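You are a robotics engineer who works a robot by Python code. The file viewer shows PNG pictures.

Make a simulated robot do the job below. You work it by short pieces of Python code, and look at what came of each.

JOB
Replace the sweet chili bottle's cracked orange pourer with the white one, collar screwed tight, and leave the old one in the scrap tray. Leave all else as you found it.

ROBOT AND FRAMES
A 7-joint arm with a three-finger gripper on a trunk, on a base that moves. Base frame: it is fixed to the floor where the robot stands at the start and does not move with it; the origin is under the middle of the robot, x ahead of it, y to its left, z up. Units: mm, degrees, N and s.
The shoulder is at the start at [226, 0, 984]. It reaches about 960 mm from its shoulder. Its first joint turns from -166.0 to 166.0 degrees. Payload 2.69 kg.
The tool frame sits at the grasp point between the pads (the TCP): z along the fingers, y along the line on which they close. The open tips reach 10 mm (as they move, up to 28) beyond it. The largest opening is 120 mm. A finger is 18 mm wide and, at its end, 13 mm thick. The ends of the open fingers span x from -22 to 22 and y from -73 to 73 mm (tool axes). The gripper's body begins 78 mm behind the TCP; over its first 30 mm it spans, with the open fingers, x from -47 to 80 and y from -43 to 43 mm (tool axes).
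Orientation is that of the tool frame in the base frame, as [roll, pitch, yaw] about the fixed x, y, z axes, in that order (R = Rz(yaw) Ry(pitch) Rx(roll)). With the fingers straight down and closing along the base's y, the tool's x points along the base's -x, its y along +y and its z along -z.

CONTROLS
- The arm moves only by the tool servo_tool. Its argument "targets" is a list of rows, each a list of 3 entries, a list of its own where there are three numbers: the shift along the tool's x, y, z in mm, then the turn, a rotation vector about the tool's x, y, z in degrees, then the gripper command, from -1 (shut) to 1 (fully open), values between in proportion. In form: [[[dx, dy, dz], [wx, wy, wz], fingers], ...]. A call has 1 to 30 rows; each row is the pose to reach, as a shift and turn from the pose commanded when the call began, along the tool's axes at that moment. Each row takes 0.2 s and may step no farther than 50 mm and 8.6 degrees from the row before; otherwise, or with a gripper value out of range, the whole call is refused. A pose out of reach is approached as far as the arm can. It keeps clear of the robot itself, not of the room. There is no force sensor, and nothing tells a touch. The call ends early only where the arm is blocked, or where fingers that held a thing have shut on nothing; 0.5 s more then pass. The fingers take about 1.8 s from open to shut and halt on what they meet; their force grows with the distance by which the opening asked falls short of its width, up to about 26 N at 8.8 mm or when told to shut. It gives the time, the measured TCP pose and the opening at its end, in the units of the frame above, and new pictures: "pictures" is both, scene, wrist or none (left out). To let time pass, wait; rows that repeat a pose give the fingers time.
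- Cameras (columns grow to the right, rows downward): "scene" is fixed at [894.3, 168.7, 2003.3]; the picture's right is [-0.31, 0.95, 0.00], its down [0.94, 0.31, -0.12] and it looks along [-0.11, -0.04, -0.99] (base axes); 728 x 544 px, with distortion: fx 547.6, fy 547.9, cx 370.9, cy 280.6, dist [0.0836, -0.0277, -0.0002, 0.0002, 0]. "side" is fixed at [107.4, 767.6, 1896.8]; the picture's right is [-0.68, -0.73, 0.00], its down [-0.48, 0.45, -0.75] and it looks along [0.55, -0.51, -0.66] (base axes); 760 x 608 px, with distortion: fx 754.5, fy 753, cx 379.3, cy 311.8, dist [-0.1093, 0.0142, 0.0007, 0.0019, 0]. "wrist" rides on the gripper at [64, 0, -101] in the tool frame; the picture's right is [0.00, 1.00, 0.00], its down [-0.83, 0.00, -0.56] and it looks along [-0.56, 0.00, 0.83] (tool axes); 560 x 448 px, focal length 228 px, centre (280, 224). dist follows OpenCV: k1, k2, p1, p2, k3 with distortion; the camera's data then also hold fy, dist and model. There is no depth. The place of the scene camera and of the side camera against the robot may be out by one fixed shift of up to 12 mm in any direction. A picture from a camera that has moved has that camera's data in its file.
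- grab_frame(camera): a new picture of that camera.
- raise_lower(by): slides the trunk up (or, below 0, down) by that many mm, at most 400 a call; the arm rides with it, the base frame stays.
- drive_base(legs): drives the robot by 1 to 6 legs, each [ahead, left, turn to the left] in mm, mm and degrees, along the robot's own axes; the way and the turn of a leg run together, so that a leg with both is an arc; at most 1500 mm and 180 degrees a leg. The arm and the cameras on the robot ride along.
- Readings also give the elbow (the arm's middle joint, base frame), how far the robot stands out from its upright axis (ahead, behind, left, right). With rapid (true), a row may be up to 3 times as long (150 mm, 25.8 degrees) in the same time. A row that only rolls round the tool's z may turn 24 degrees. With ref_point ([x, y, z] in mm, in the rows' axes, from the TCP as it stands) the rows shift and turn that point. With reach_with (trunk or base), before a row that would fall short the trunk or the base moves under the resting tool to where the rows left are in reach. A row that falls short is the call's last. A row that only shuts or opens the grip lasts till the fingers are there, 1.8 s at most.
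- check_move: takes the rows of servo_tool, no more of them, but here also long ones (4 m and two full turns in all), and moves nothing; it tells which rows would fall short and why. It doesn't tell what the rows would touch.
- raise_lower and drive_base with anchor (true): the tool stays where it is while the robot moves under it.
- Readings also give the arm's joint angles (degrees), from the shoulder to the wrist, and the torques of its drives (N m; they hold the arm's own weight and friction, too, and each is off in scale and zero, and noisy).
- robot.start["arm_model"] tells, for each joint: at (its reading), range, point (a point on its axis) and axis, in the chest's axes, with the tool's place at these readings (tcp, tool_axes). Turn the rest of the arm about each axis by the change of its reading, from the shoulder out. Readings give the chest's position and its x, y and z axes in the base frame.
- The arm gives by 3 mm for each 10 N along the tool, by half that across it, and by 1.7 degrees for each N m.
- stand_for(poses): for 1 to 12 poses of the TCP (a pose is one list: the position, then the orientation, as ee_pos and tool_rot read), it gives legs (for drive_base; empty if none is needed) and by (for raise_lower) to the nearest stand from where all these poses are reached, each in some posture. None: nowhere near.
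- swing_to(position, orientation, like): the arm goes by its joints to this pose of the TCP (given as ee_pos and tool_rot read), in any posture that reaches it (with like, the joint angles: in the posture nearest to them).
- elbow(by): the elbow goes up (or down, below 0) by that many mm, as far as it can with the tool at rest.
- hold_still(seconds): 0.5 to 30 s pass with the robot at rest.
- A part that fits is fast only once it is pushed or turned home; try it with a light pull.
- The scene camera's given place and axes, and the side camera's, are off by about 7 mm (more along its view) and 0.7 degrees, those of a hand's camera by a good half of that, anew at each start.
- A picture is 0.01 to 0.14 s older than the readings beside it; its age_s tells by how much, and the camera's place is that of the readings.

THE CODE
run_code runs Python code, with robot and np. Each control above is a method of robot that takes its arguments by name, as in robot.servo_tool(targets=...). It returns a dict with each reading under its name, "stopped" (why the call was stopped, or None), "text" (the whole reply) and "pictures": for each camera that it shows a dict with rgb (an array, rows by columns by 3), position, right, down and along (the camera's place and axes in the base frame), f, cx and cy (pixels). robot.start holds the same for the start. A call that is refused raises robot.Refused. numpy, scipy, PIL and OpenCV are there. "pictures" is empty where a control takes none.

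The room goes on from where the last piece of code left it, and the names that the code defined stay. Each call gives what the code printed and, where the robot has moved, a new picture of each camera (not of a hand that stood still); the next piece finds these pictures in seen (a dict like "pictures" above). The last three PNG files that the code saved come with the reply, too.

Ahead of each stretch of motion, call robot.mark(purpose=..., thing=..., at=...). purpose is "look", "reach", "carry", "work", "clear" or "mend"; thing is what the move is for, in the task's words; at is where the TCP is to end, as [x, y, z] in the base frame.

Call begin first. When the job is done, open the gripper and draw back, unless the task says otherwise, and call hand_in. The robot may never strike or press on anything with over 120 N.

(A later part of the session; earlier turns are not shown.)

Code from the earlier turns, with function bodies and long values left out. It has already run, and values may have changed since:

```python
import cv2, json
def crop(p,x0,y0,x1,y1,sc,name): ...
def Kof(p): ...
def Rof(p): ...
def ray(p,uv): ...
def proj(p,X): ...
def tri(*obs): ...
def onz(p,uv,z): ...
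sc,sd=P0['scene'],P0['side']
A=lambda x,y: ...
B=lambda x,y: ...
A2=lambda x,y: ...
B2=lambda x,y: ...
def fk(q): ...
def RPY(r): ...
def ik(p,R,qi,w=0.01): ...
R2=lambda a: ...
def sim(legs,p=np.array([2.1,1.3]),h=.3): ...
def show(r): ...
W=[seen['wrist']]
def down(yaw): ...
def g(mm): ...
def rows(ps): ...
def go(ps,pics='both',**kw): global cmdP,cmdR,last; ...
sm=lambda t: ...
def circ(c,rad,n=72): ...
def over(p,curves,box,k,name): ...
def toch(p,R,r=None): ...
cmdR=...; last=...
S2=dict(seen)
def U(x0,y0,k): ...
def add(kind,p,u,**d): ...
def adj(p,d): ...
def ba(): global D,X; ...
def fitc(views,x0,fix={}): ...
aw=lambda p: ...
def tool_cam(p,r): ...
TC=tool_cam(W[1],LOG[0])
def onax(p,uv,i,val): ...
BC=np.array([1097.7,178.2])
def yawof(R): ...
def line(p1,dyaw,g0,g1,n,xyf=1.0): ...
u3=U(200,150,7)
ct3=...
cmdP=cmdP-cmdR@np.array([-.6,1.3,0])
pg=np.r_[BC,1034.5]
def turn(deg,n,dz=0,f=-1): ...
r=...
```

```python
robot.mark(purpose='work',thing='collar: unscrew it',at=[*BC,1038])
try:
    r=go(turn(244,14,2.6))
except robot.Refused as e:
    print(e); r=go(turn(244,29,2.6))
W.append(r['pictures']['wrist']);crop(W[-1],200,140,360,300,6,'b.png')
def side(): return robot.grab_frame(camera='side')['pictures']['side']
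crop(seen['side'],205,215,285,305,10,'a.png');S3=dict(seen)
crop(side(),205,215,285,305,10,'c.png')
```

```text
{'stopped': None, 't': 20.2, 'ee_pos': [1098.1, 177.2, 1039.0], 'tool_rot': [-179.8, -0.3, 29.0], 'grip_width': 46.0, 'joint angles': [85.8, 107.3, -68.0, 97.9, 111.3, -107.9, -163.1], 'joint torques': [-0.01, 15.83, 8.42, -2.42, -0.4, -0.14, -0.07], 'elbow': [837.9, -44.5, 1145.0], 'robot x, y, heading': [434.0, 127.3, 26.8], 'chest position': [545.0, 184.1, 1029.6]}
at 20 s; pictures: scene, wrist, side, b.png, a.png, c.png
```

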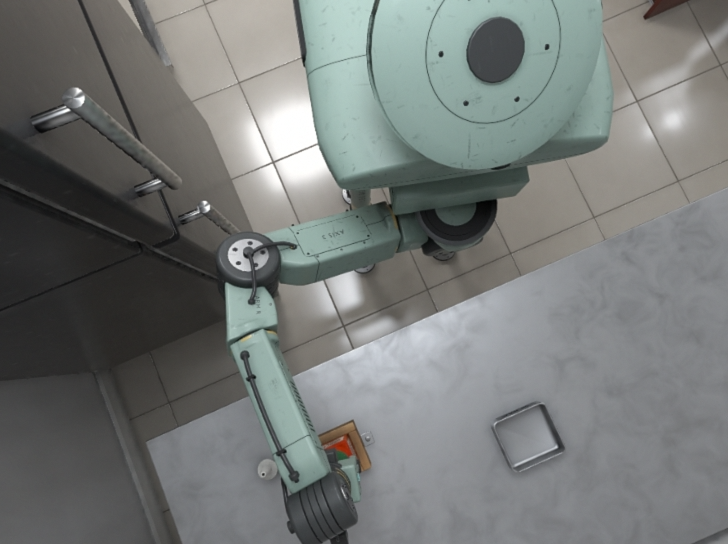

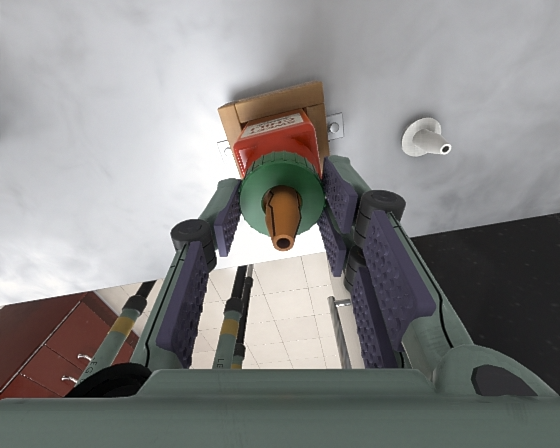

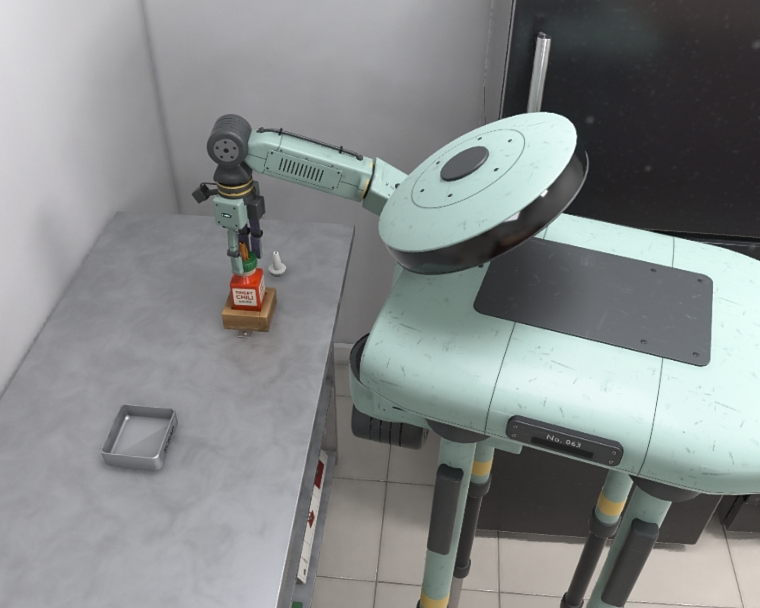

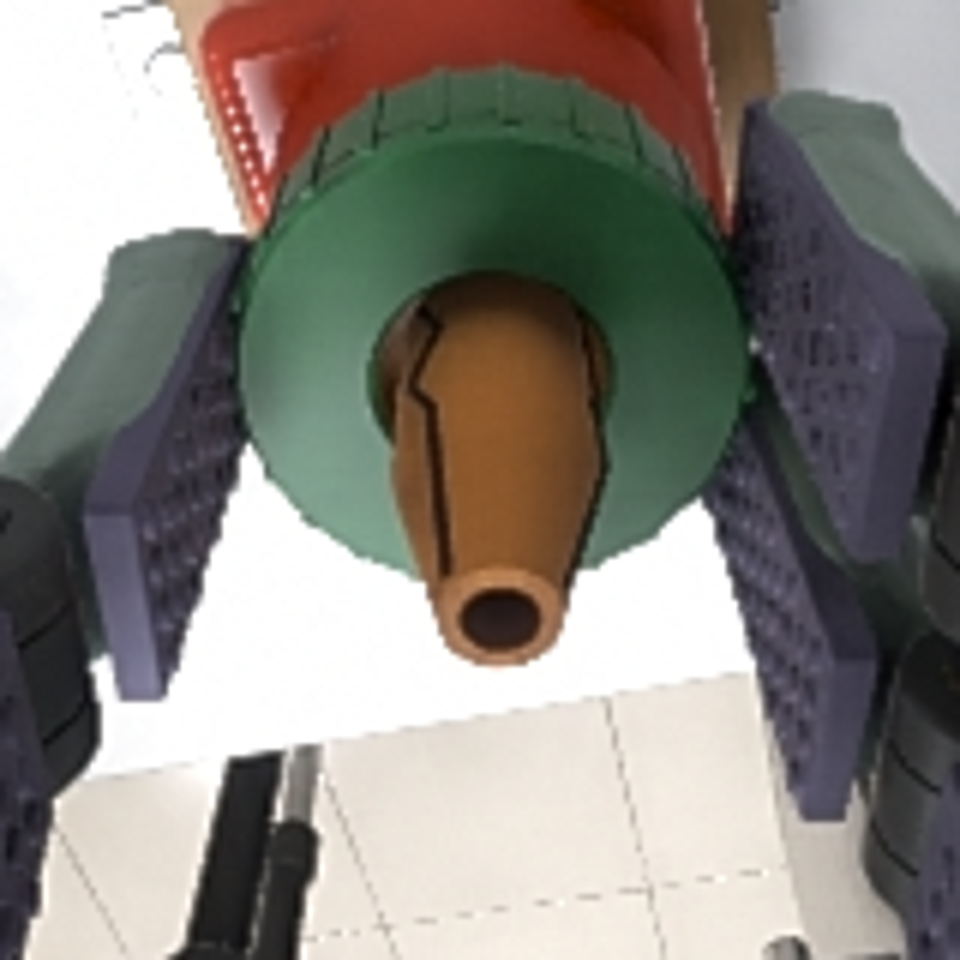

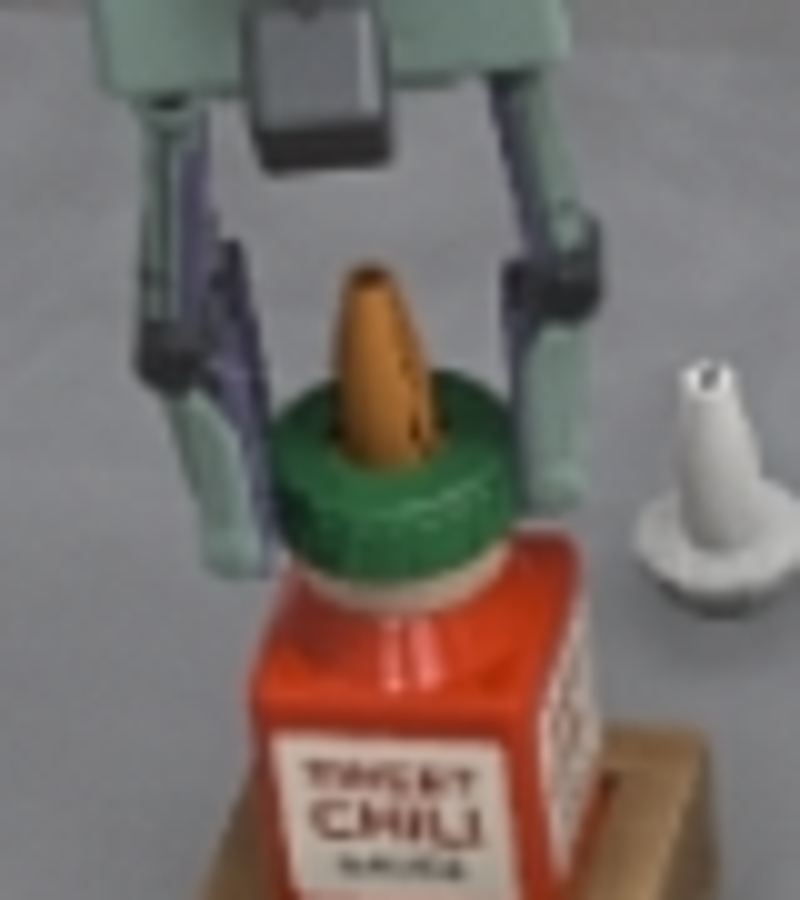

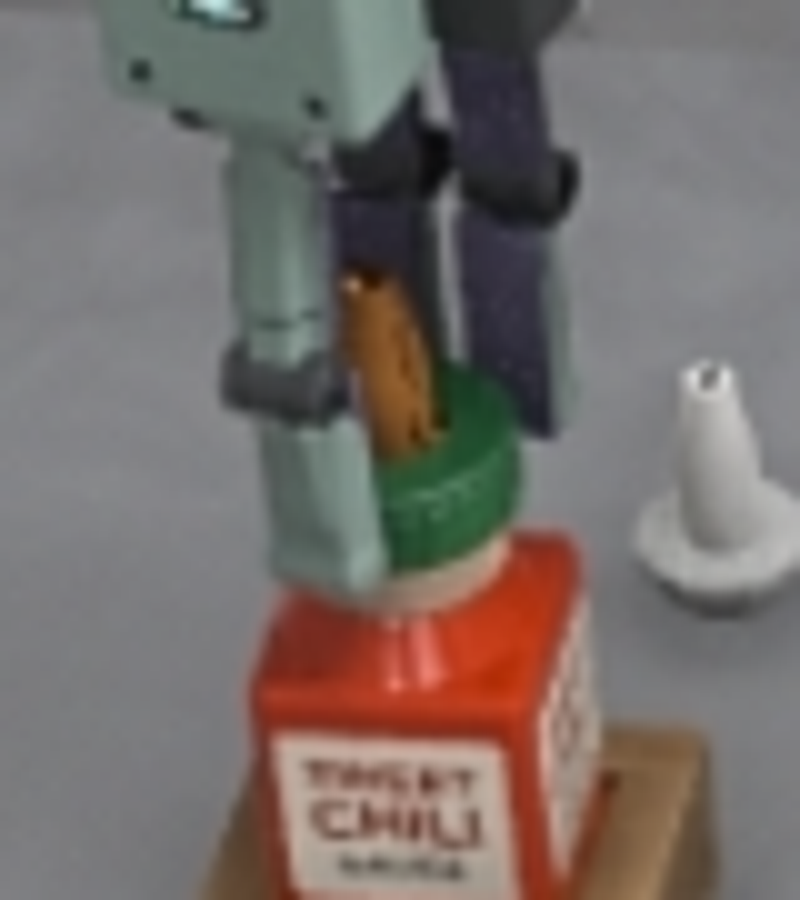

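```python
u6=U(200,140,6)
for uv in[(503,648),(497,648),(500,618)]: print(onax(TC,u6(*uv),0,0))
robot.mark(purpose='work',thing='collar: lift it off the bottle',at=[*BC,1043])
r=go(turn(0,2,5))
W.append(r['pictures']['wrist']);crop(W[-1],200,140,360,300,6,'b.png');crop(side(),205,215,285,305,10,'c.png')
```

```text
[  0.     1.08 -30.01]
[  0.     0.67 -30.01]
[  0.     0.92 -26.74]
{'stopped': None, 't': 21.0, 'ee_pos': [1098.1, 177.9, 1041.2], 'tool_rot': [-179.8, -0.1, 28.8], 'grip_width': 46.0, 'joint angles': [85.5, 107.4, -67.9, 97.3, 111.4, -108.4, -163.1], 'joint torques': [0.44, 18.73, 11.72, -2.84, -0.26, 0.05, 0.07], 'elbow': [837.4, -41.7, 1149.6], 'robot x, y, heading': [434.0, 127.3, 26.8], 'chest position': [545.3, 184.2, 1029.5]}
at 21 s; pictures: scene, wrist, side, b.png, c.png
```

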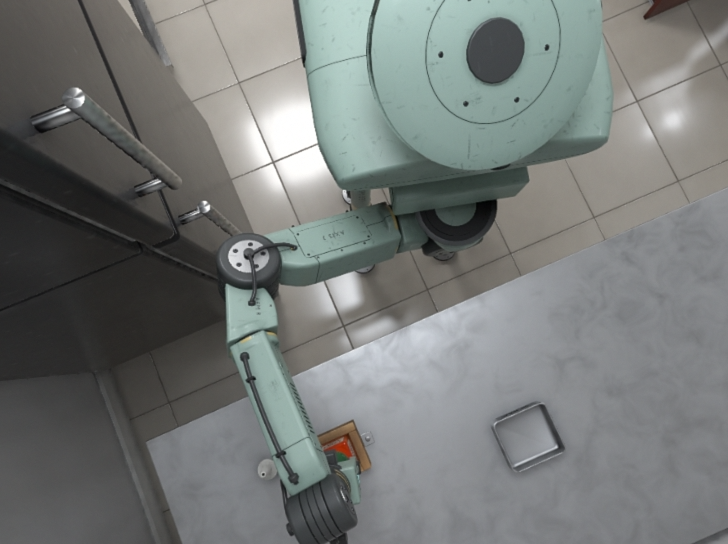

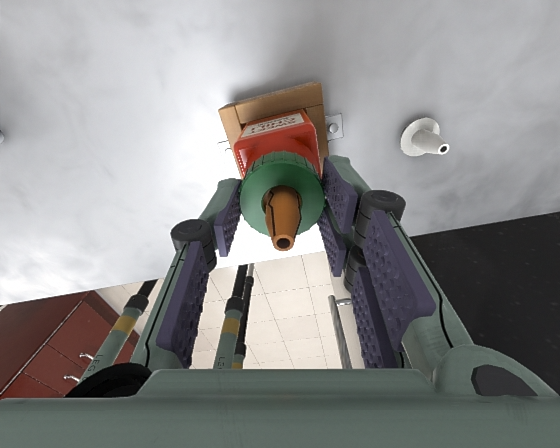

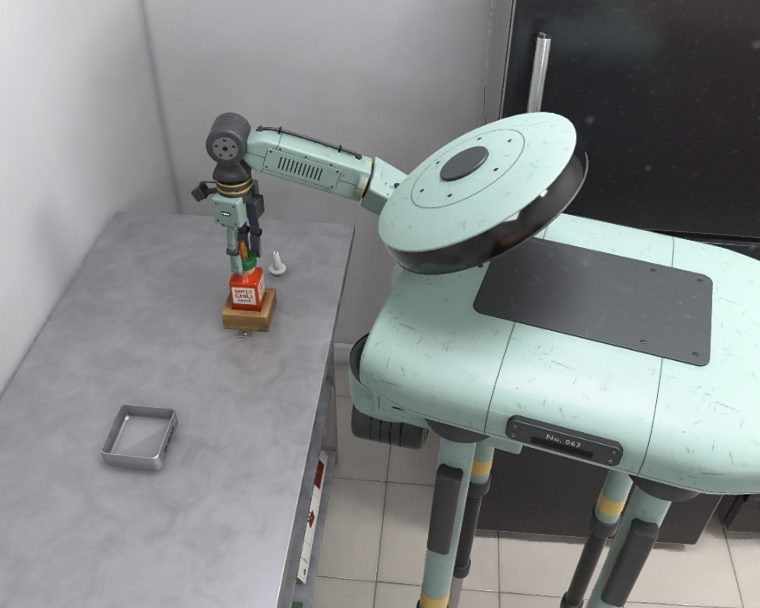

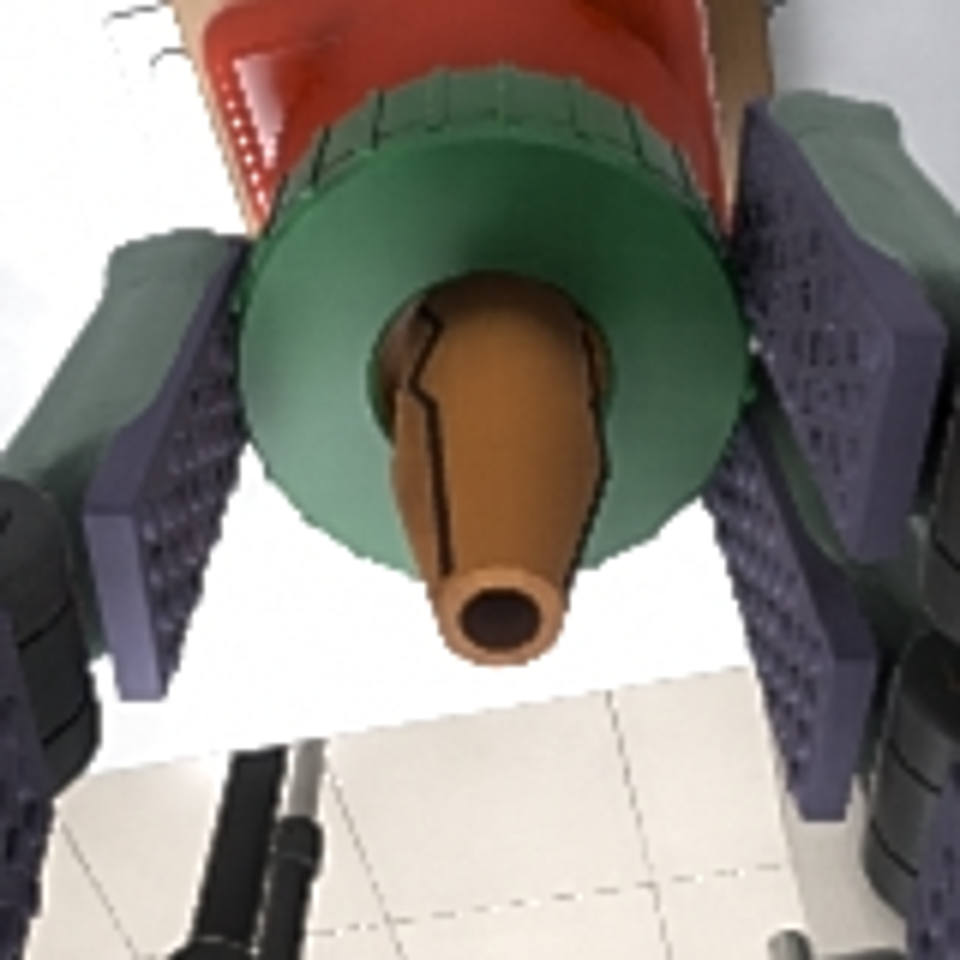

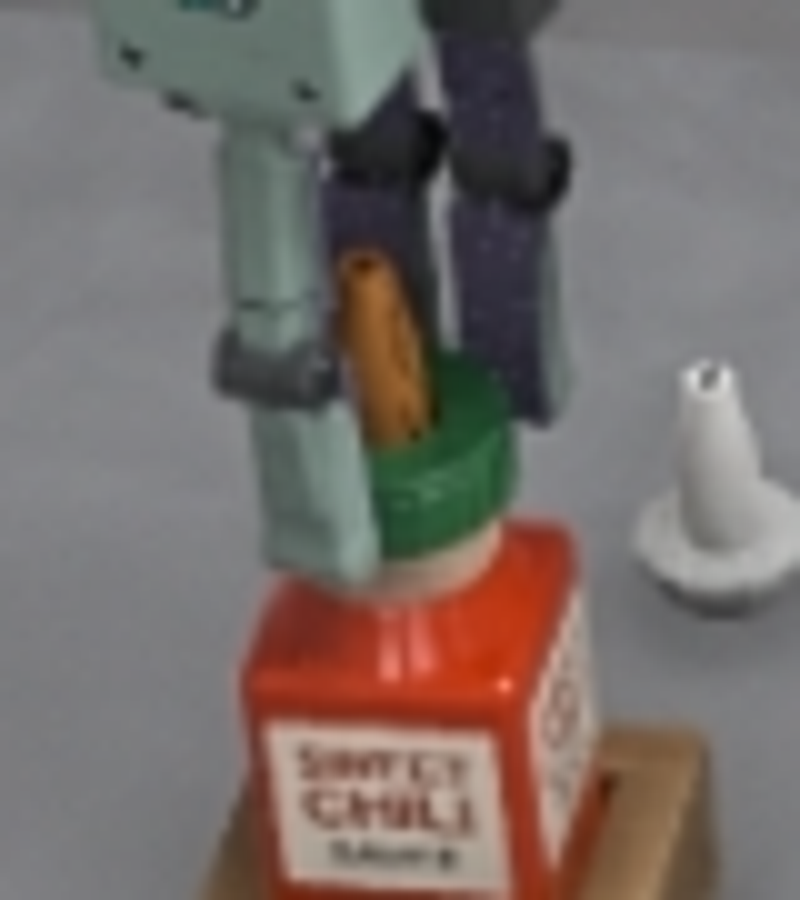

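```python
robot.mark(purpose='work',thing='collar: take a new grip and unscrew it further',at=[*BC,1042])
pg=np.r_[BC+[0,.3],1037.8];Rg=cmdR.copy();y=yawof(cmdR)
ps=[(pg,Rg,-1),(pg,Rg,g(62))]+[(pg,down(y-327*i/14),g(62)) for i in range(1,15)]
try:
    r=go(ps,None)
except robot.Refused as e:
    print(e);raise
if r['stopped'] is None:
    r=go([(pg,cmdR,-1)],'wrist');W.append(r['pictures']['wrist']);crop(W[-1],200,140,360,300,6,'a.png')
    r=go(turn(327,17,3.8));W.append(r['pictures']['wrist']);crop(W[-1],200,140,360,300,6,'b.png');crop(side(),205,215,285,305,10,'c.png')
```

```text
{'stopped': None, 't': 25.1, 'ee_pos': [1098.7, 175.5, 1037.8], 'tool_rot': [-180.0, 0.0, 61.8], 'grip_width': 62.0, 'joint angles': [87.6, 112.4, -72.4, 97.9, 115.2, -103.0, 161.8], 'joint torques': [0.03, 16.45, 9.86, -3.43, -0.01, 0.05, -0.05], 'elbow': [825.0, -37.0, 1175.3], 'robot x, y, heading': [434.0, 127.3, 26.8], 'chest position': [545.6, 186.1, 1032.3]}
{'stopped': None, 't': 26.3, 'ee_pos': [1098.4, 175.7, 1037.9], 'tool_rot': [-180.0, 0.0, 61.8], 'grip_width': 46.5, 'joint angles': [87.7, 112.5, -72.3, 98.0, 115.2, -103.0, 161.8], 'joint torques': [-0.01, 15.96, 9.22, -3.38, -0.17, 0.04, 0.02], 'elbow': [824.7, -40.3, 1179.4], 'robot x, y, heading': [434.0, 127.3, 26.8], 'chest position': [545.7, 186.1, 1032.3]}
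{'stopped': None, 't': 30.1, 'ee_pos': [1098.3, 176.9, 1042.9], 'tool_rot': [-179.7, -0.2, 29.0], 'grip_width': 46.5, 'joint angles': [85.4, 106.8, -67.5, 97.4, 111.0, -108.8, -163.1], 'joint torques': [0.5, 16.97, 9.23, -2.36, -0.5, -0.05, 0.03], 'elbow': [839.9, -41.6, 1145.8], 'robot x, y, heading': [434.1, 127.3, 26.8], 'chest position': [545.6, 186.1, 1031.9]}
at 30 s; pictures: scene, wrist, side, a.png, b.png, c.png
```

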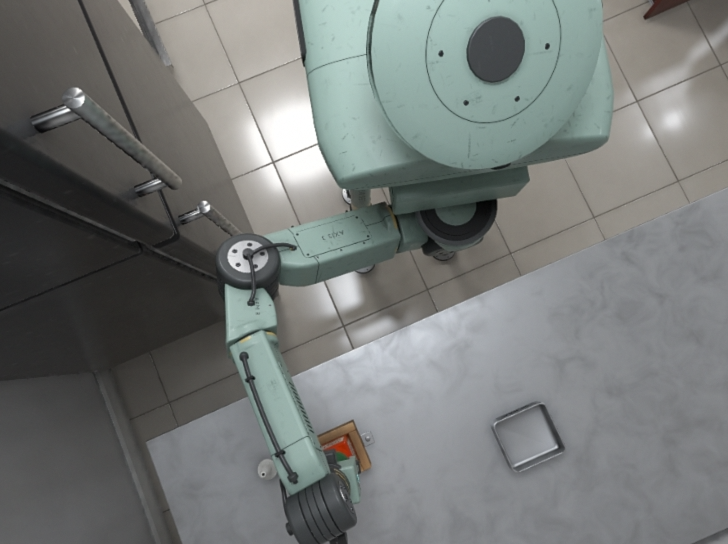

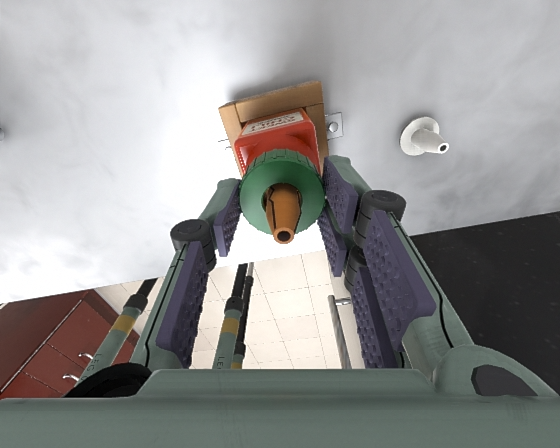

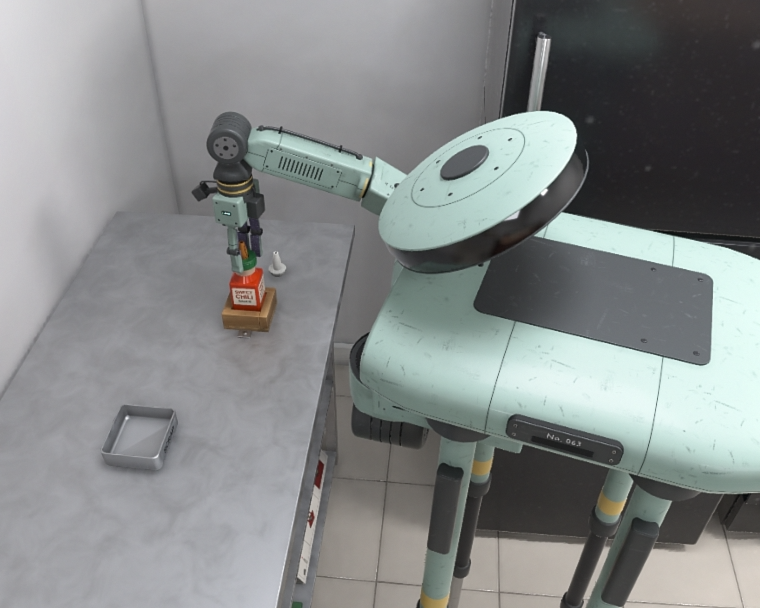

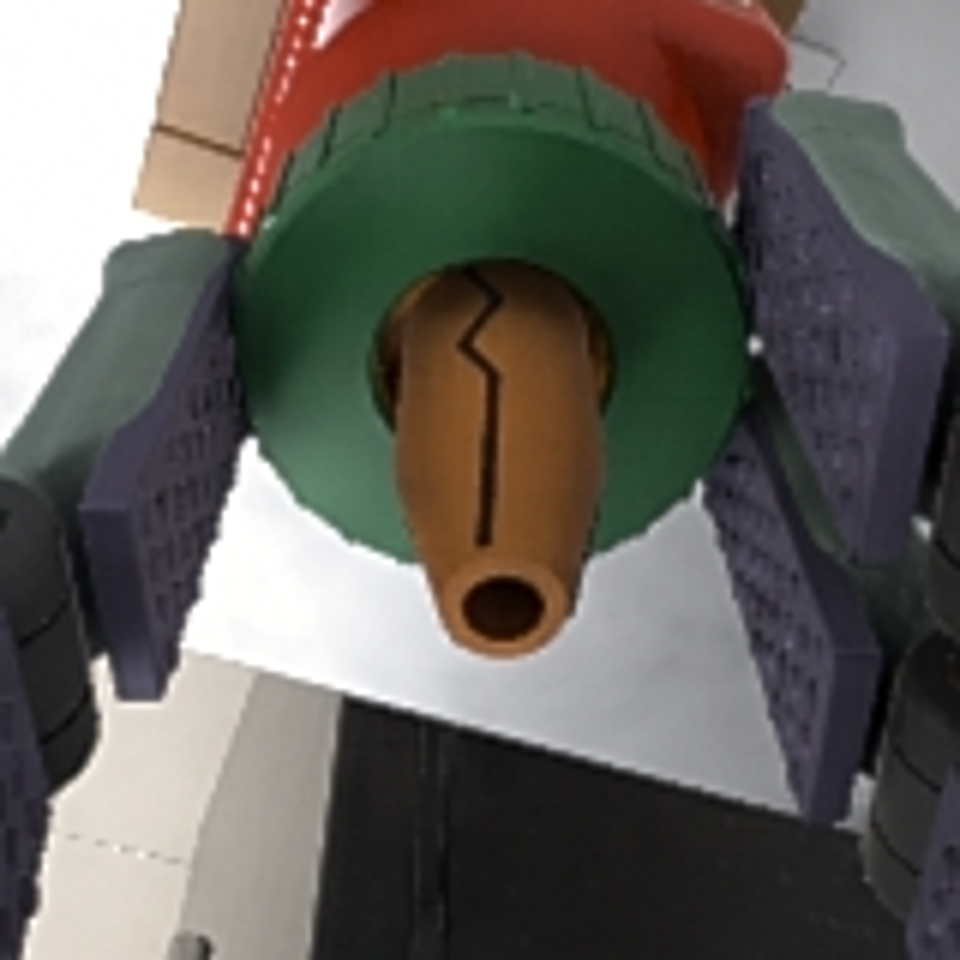

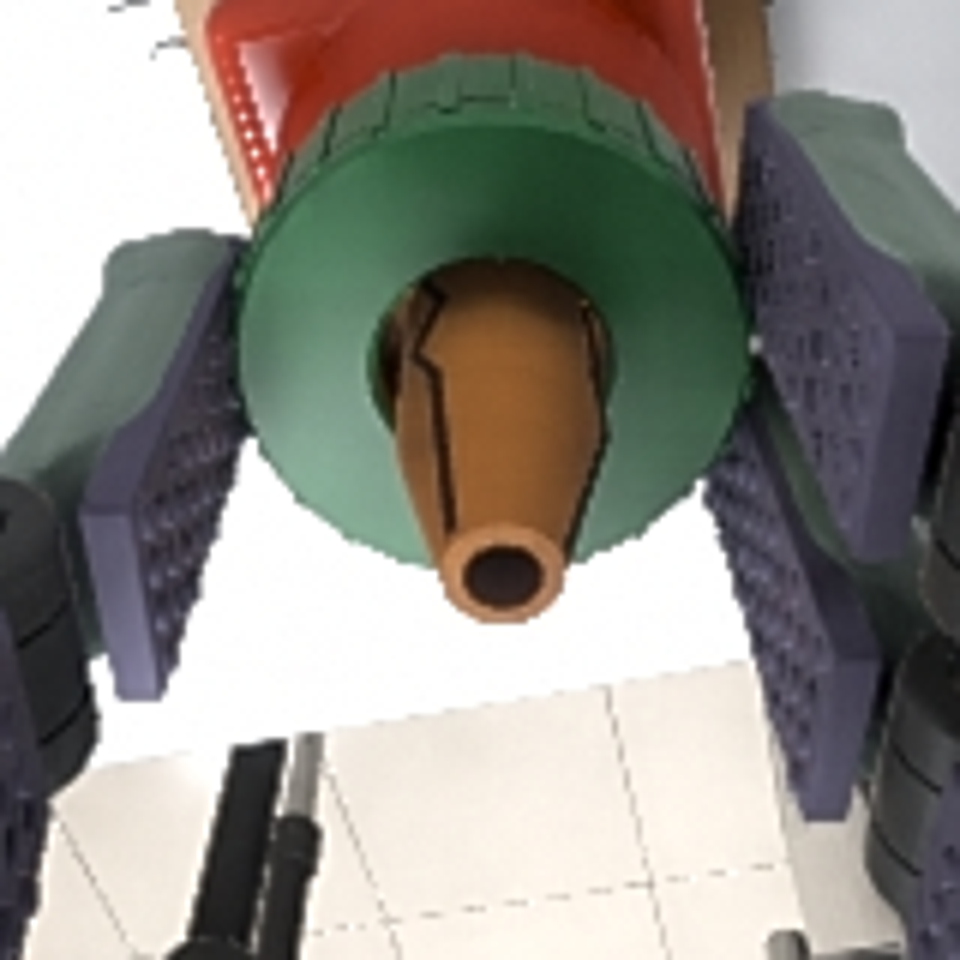

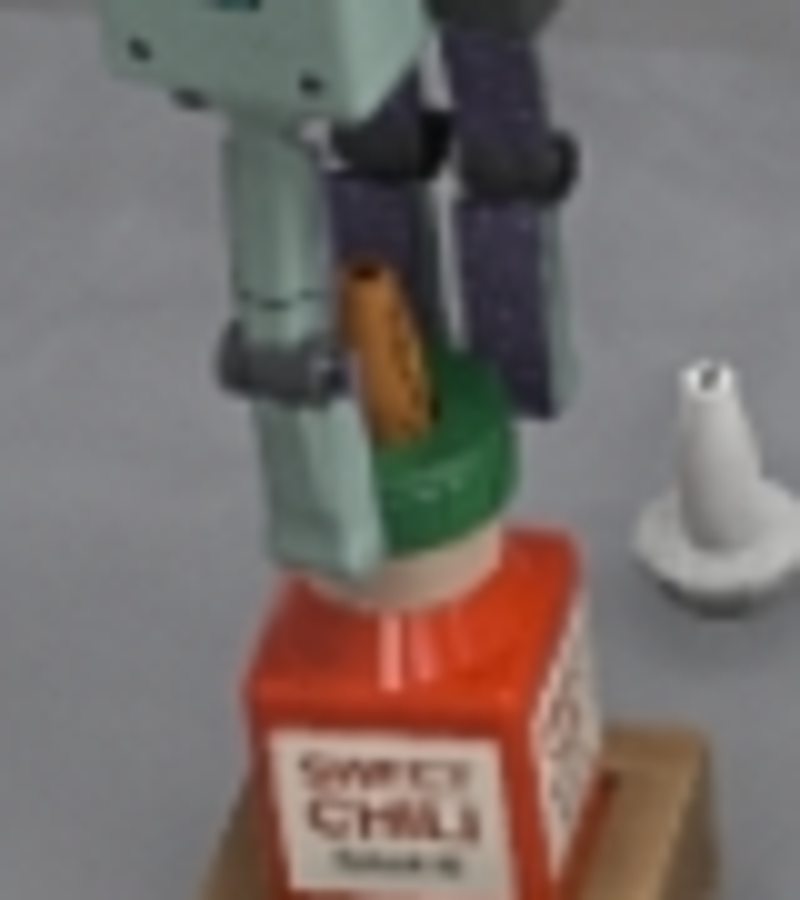

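```python
def shift(a,b,box):
    x0,y0,x1,y1=box
    ga=cv2.cvtColor(a['rgb'],cv2.COLOR_RGB2GRAY).astype(np.float32);gb=cv2.cvtColor(b['rgb'],cv2.COLOR_RGB2GRAY).astype(np.float32)
    M=np.array([[1,0,x0],[0,1,y0]],np.float32)
    c,M=cv2.findTransformECC(ga[y0:y1,x0:x1].copy(),gb,M,cv2.MOTION_TRANSLATION,(3,100,1e-6),None,1)
    return M[:,2]-[x0,y0],round(c,3)
for nm,p in(('S2',S2['side']),('S3',S3['side']),('now',seen['side'])):
    print(nm,shift(sd,p,(230,286,264,308)),shift(sd,p,(220,312,275,340)))
for uv in[(502,607),(502,573)]: print(onax(TC,u6(*uv),0,0.9))
```

```text
S2 (array([ 0.01, -0.01]), 0.965) (array([0.09, 0.01]), 0.968)
S3 (array([ 0.58, -0.45]), 0.924) (array([0.18, 0.05]), 0.955)
now (array([ 0.22, -0.78]), 0.956) (array([0.17, 0.05]), 0.956)
[  0.9    1.05 -26.64]
[  0.9    1.1  -22.66]
at 30 s; pictures: none, as the robot has not moved
```

```python
robot.mark(purpose='work',thing='collar: lift it off the bottle',at=[*BC,1047])
r=go(turn(0,2,5))
W.append(r['pictures']['wrist']);crop(W[-1],200,140,360,300,6,'b.png');p=side();crop(p,205,215,285,305,10,'c.png');print(shift(sd,p,(230,286,264,308)))
```

```text
{'stopped': None, 't': 30.8, 'ee_pos': [1098.6, 176.8, 1043.3], 'tool_rot': [-179.9, 0.0, 28.8], 'grip_width': 46.5, 'joint angles': [85.2, 107.1, -67.3, 97.2, 111.0, -109.2, -162.9], 'joint torques': [-0.43, 18.88, 11.56, -3.38, -0.14, -0.08, 0.06], 'elbow': [842.8, -42.8, 1147.7], 'robot x, y, heading': [434.0, 127.3, 26.8], 'chest position': [546.2, 185.6, 1029.7]}
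(array([ 0.06, -1.73]), 0.975)
at 31 s; pictures: scene, wrist, side, b.png, c.png
```

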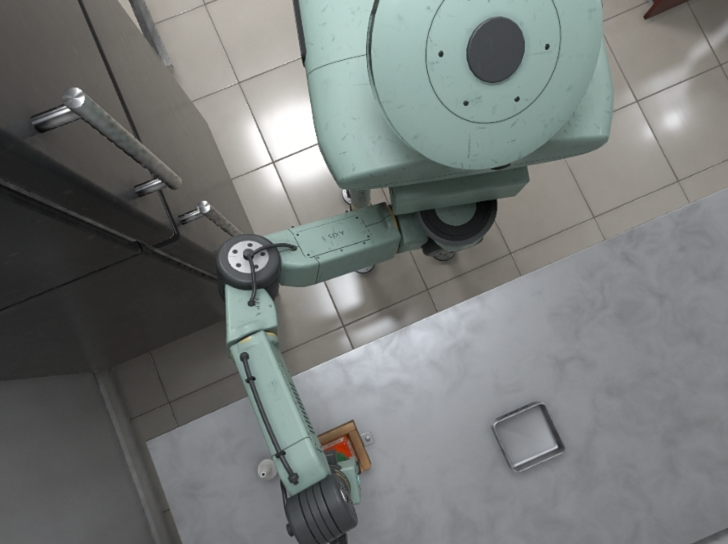

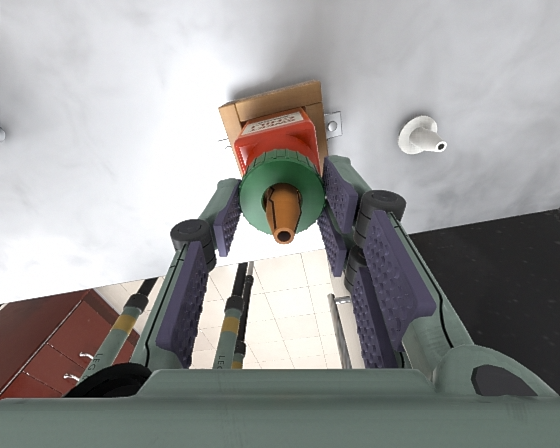

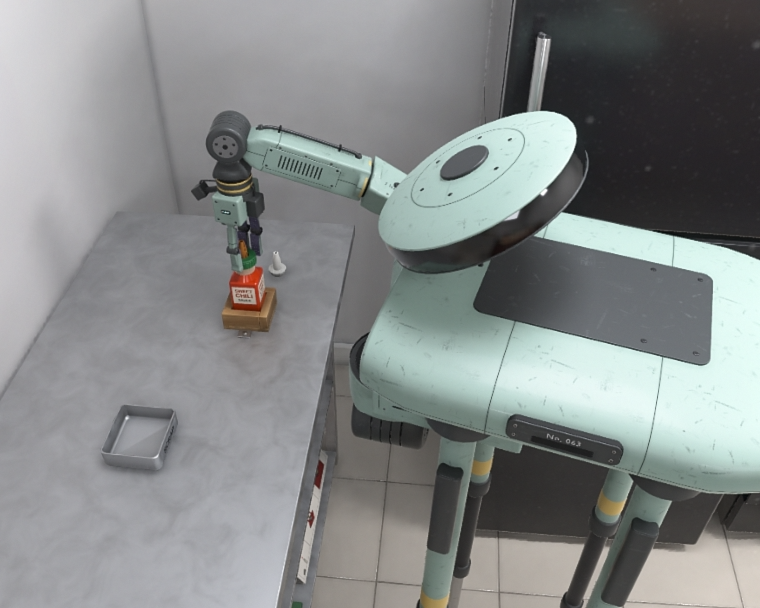

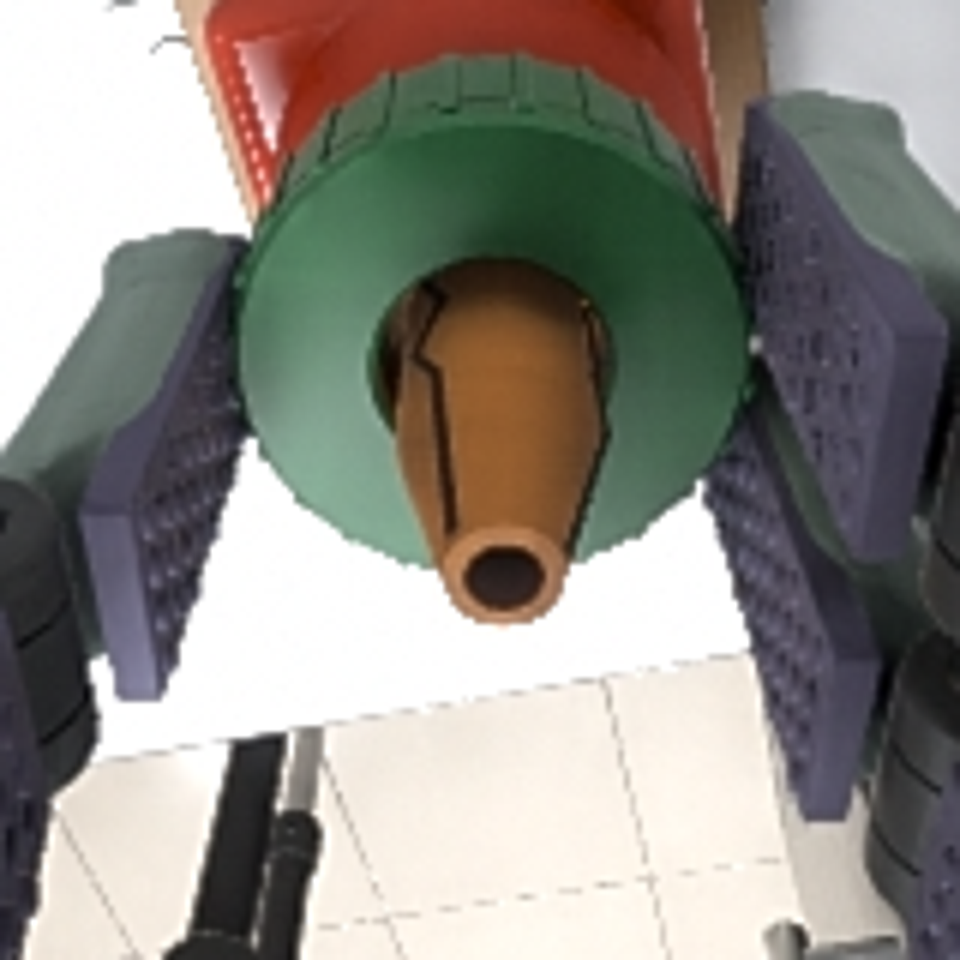

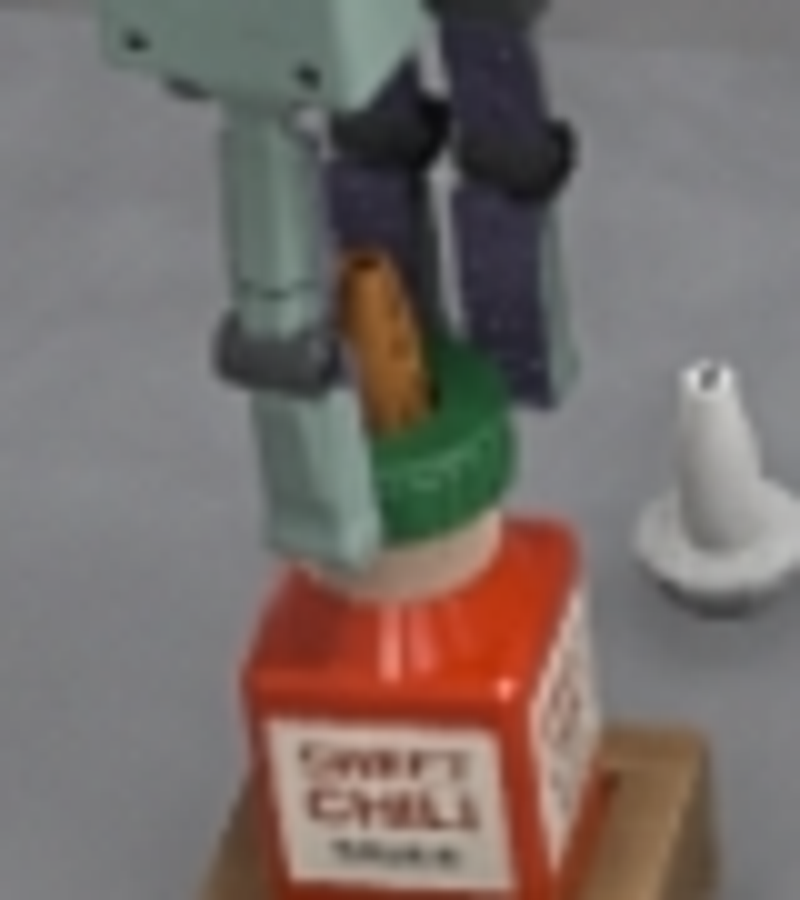

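```python
robot.mark(purpose='work',thing='collar: take a new grip and unscrew it fully',at=[*BC,1045])
pg=np.r_[BC+[-.2,1.0],1041.4];Rg=cmdR.copy();y=yawof(cmdR)
ps=[(pg,Rg,-1),(pg,Rg,g(62))]+[(pg,down(y-255*i/11),g(62)) for i in range(1,12)]+[(pg,down(y-255),-1)]
r=go(ps,'wrist');W.append(r['pictures']['wrist']);crop(W[-1],200,140,360,300,6,'a.png')
if r['stopped'] is None:
    r=go(turn(250,13,3.6));W.append(r['pictures']['wrist']);crop(W[-1],200,140,360,300,6,'b.png');p=side();crop(p,205,215,285,305,10,'c.png');print(shift(sd,p,(230,286,264,308)))
```

```text
{'stopped': None, 't': 35.3, 'ee_pos': [1097.1, 177.1, 1042.1], 'tool_rot': [179.9, 0.1, 134.0], 'grip_width': 46.1, 'joint angles': [87.3, 112.3, -71.6, 97.5, 115.2, -103.8, 90.0], 'joint torques': [-0.14, 16.23, 9.43, -3.31, -0.05, 0.08, 0.04], 'elbow': [826.7, -39.5, 1178.3], 'robot x, y, heading': [434.0, 127.3, 26.8], 'chest position': [544.6, 185.1, 1030.3]}
{'stopped': None, 't': 38.3, 'ee_pos': [1098.2, 178.4, 1044.2], 'tool_rot': [-179.6, -0.1, 23.9], 'grip_width': 46.1, 'joint angles': [84.8, 106.2, -66.5, 97.1, 110.5, -110.0, -157.6], 'joint torques': [0.5, 17.5, 10.91, -2.58, -0.21, -0.13, 0.0], 'elbow': [845.5, -41.2, 1145.2], 'robot x, y, heading': [434.0, 127.3, 26.8], 'chest position': [545.0, 184.5, 1030.2]}
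(array([ 0.56, -0.4 ]), 0.907)
at 38 s; pictures: scene, wrist, side, a.png, b.png, c.png
```

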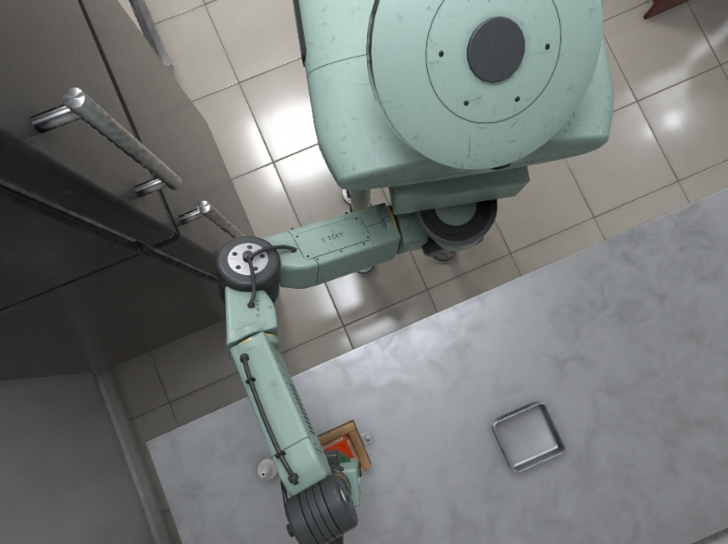

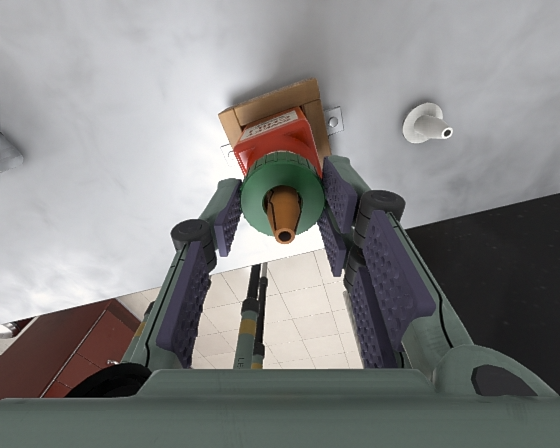

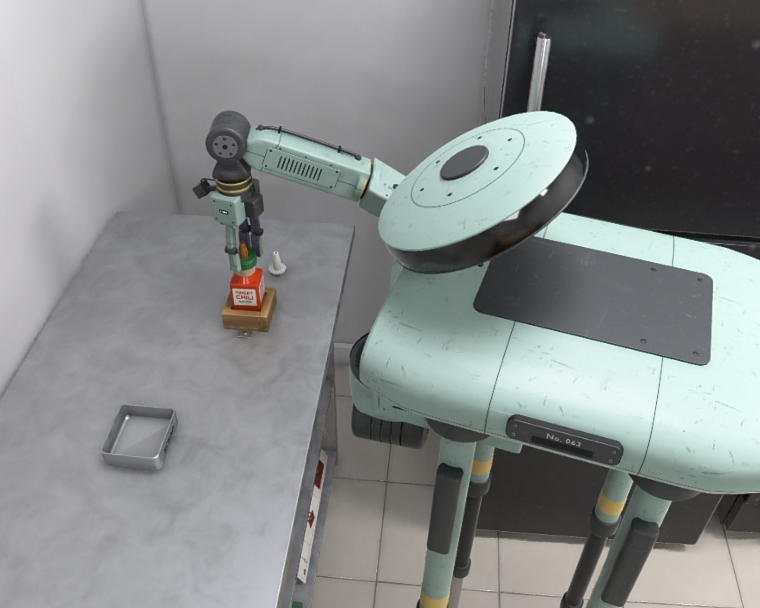

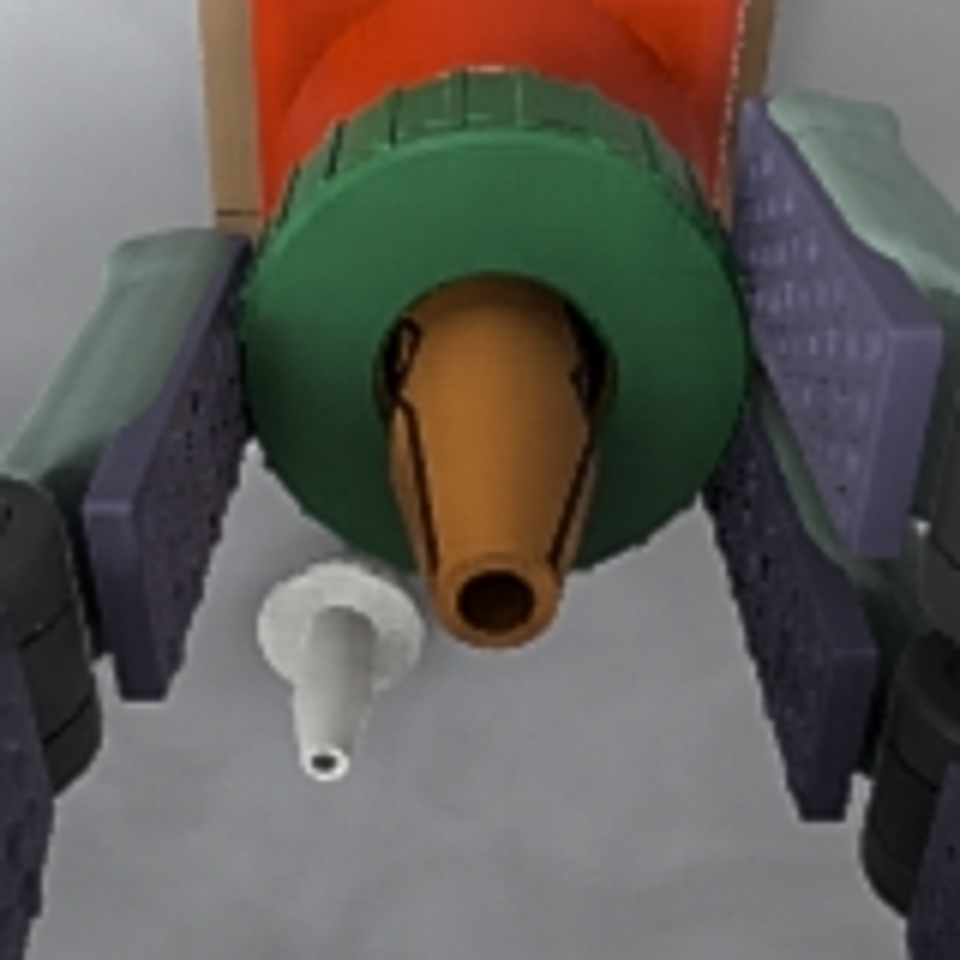

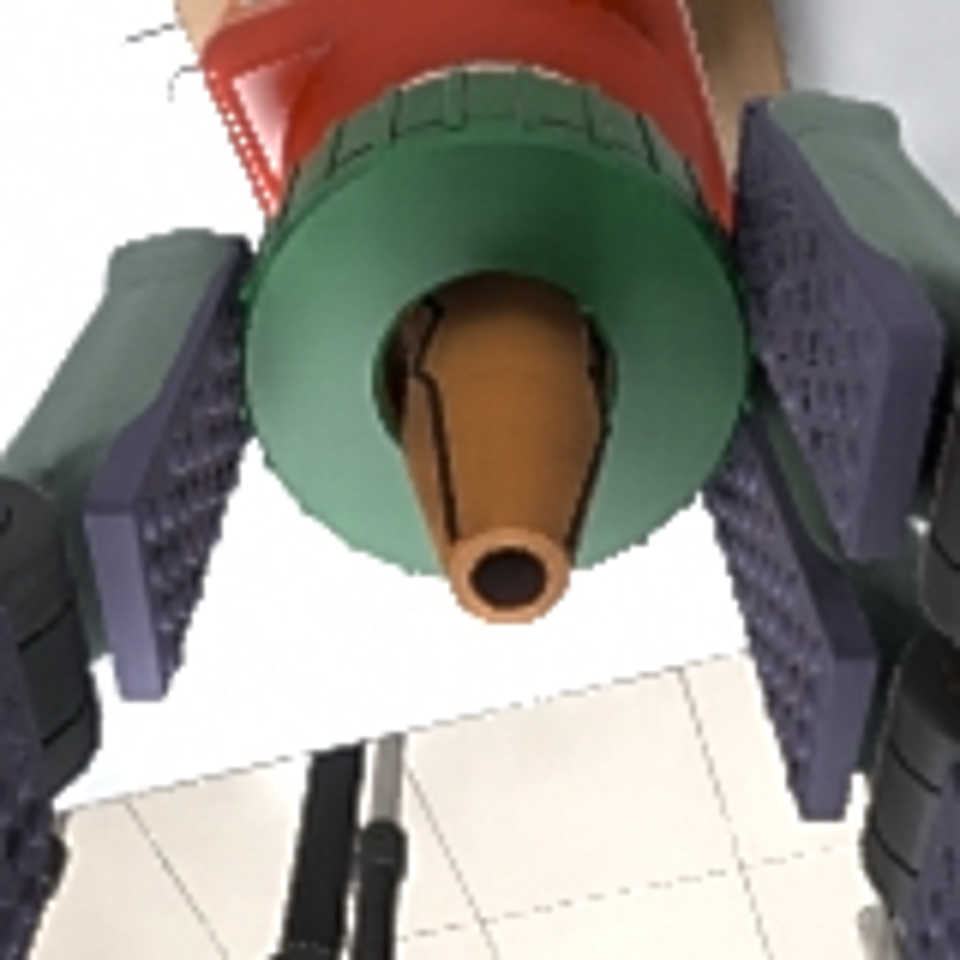

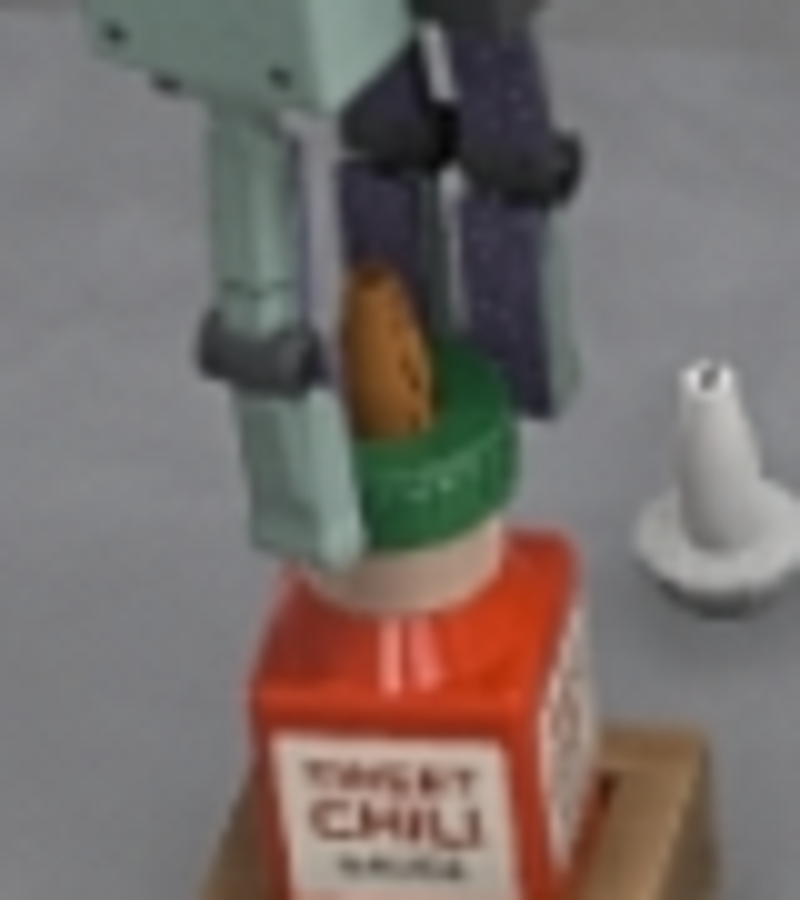

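```python
robot.mark(purpose='work',thing='collar: lift it off the bottle',at=[*BC,1054])
r=go(turn(0,3,9))
W.append(r['pictures']['wrist']);crop(W[-1],200,140,360,300,6,'b.png');p=side();crop(p,205,215,285,305,10,'c.png');print(shift(sd,p,(230,286,264,308)))
```

```text
{'stopped': None, 't': 39.4, 'ee_pos': [1097.2, 178.3, 1052.7], 'tool_rot': [-179.7, 0.0, 23.8], 'grip_width': 46.1, 'joint angles': [84.4, 106.8, -65.9, 96.3, 110.9, -110.8, -157.5], 'joint torques': [-0.63, 19.51, 11.73, -3.38, 0.02, -0.14, 0.02], 'elbow': [847.0, -39.3, 1147.7], 'robot x, y, heading': [434.0, 127.3, 26.8], 'chest position': [545.2, 184.4, 1030.1]}
(array([-0.24, -4.21]), 0.939)
at 40 s; pictures: scene, wrist, side, b.png, c.png
```

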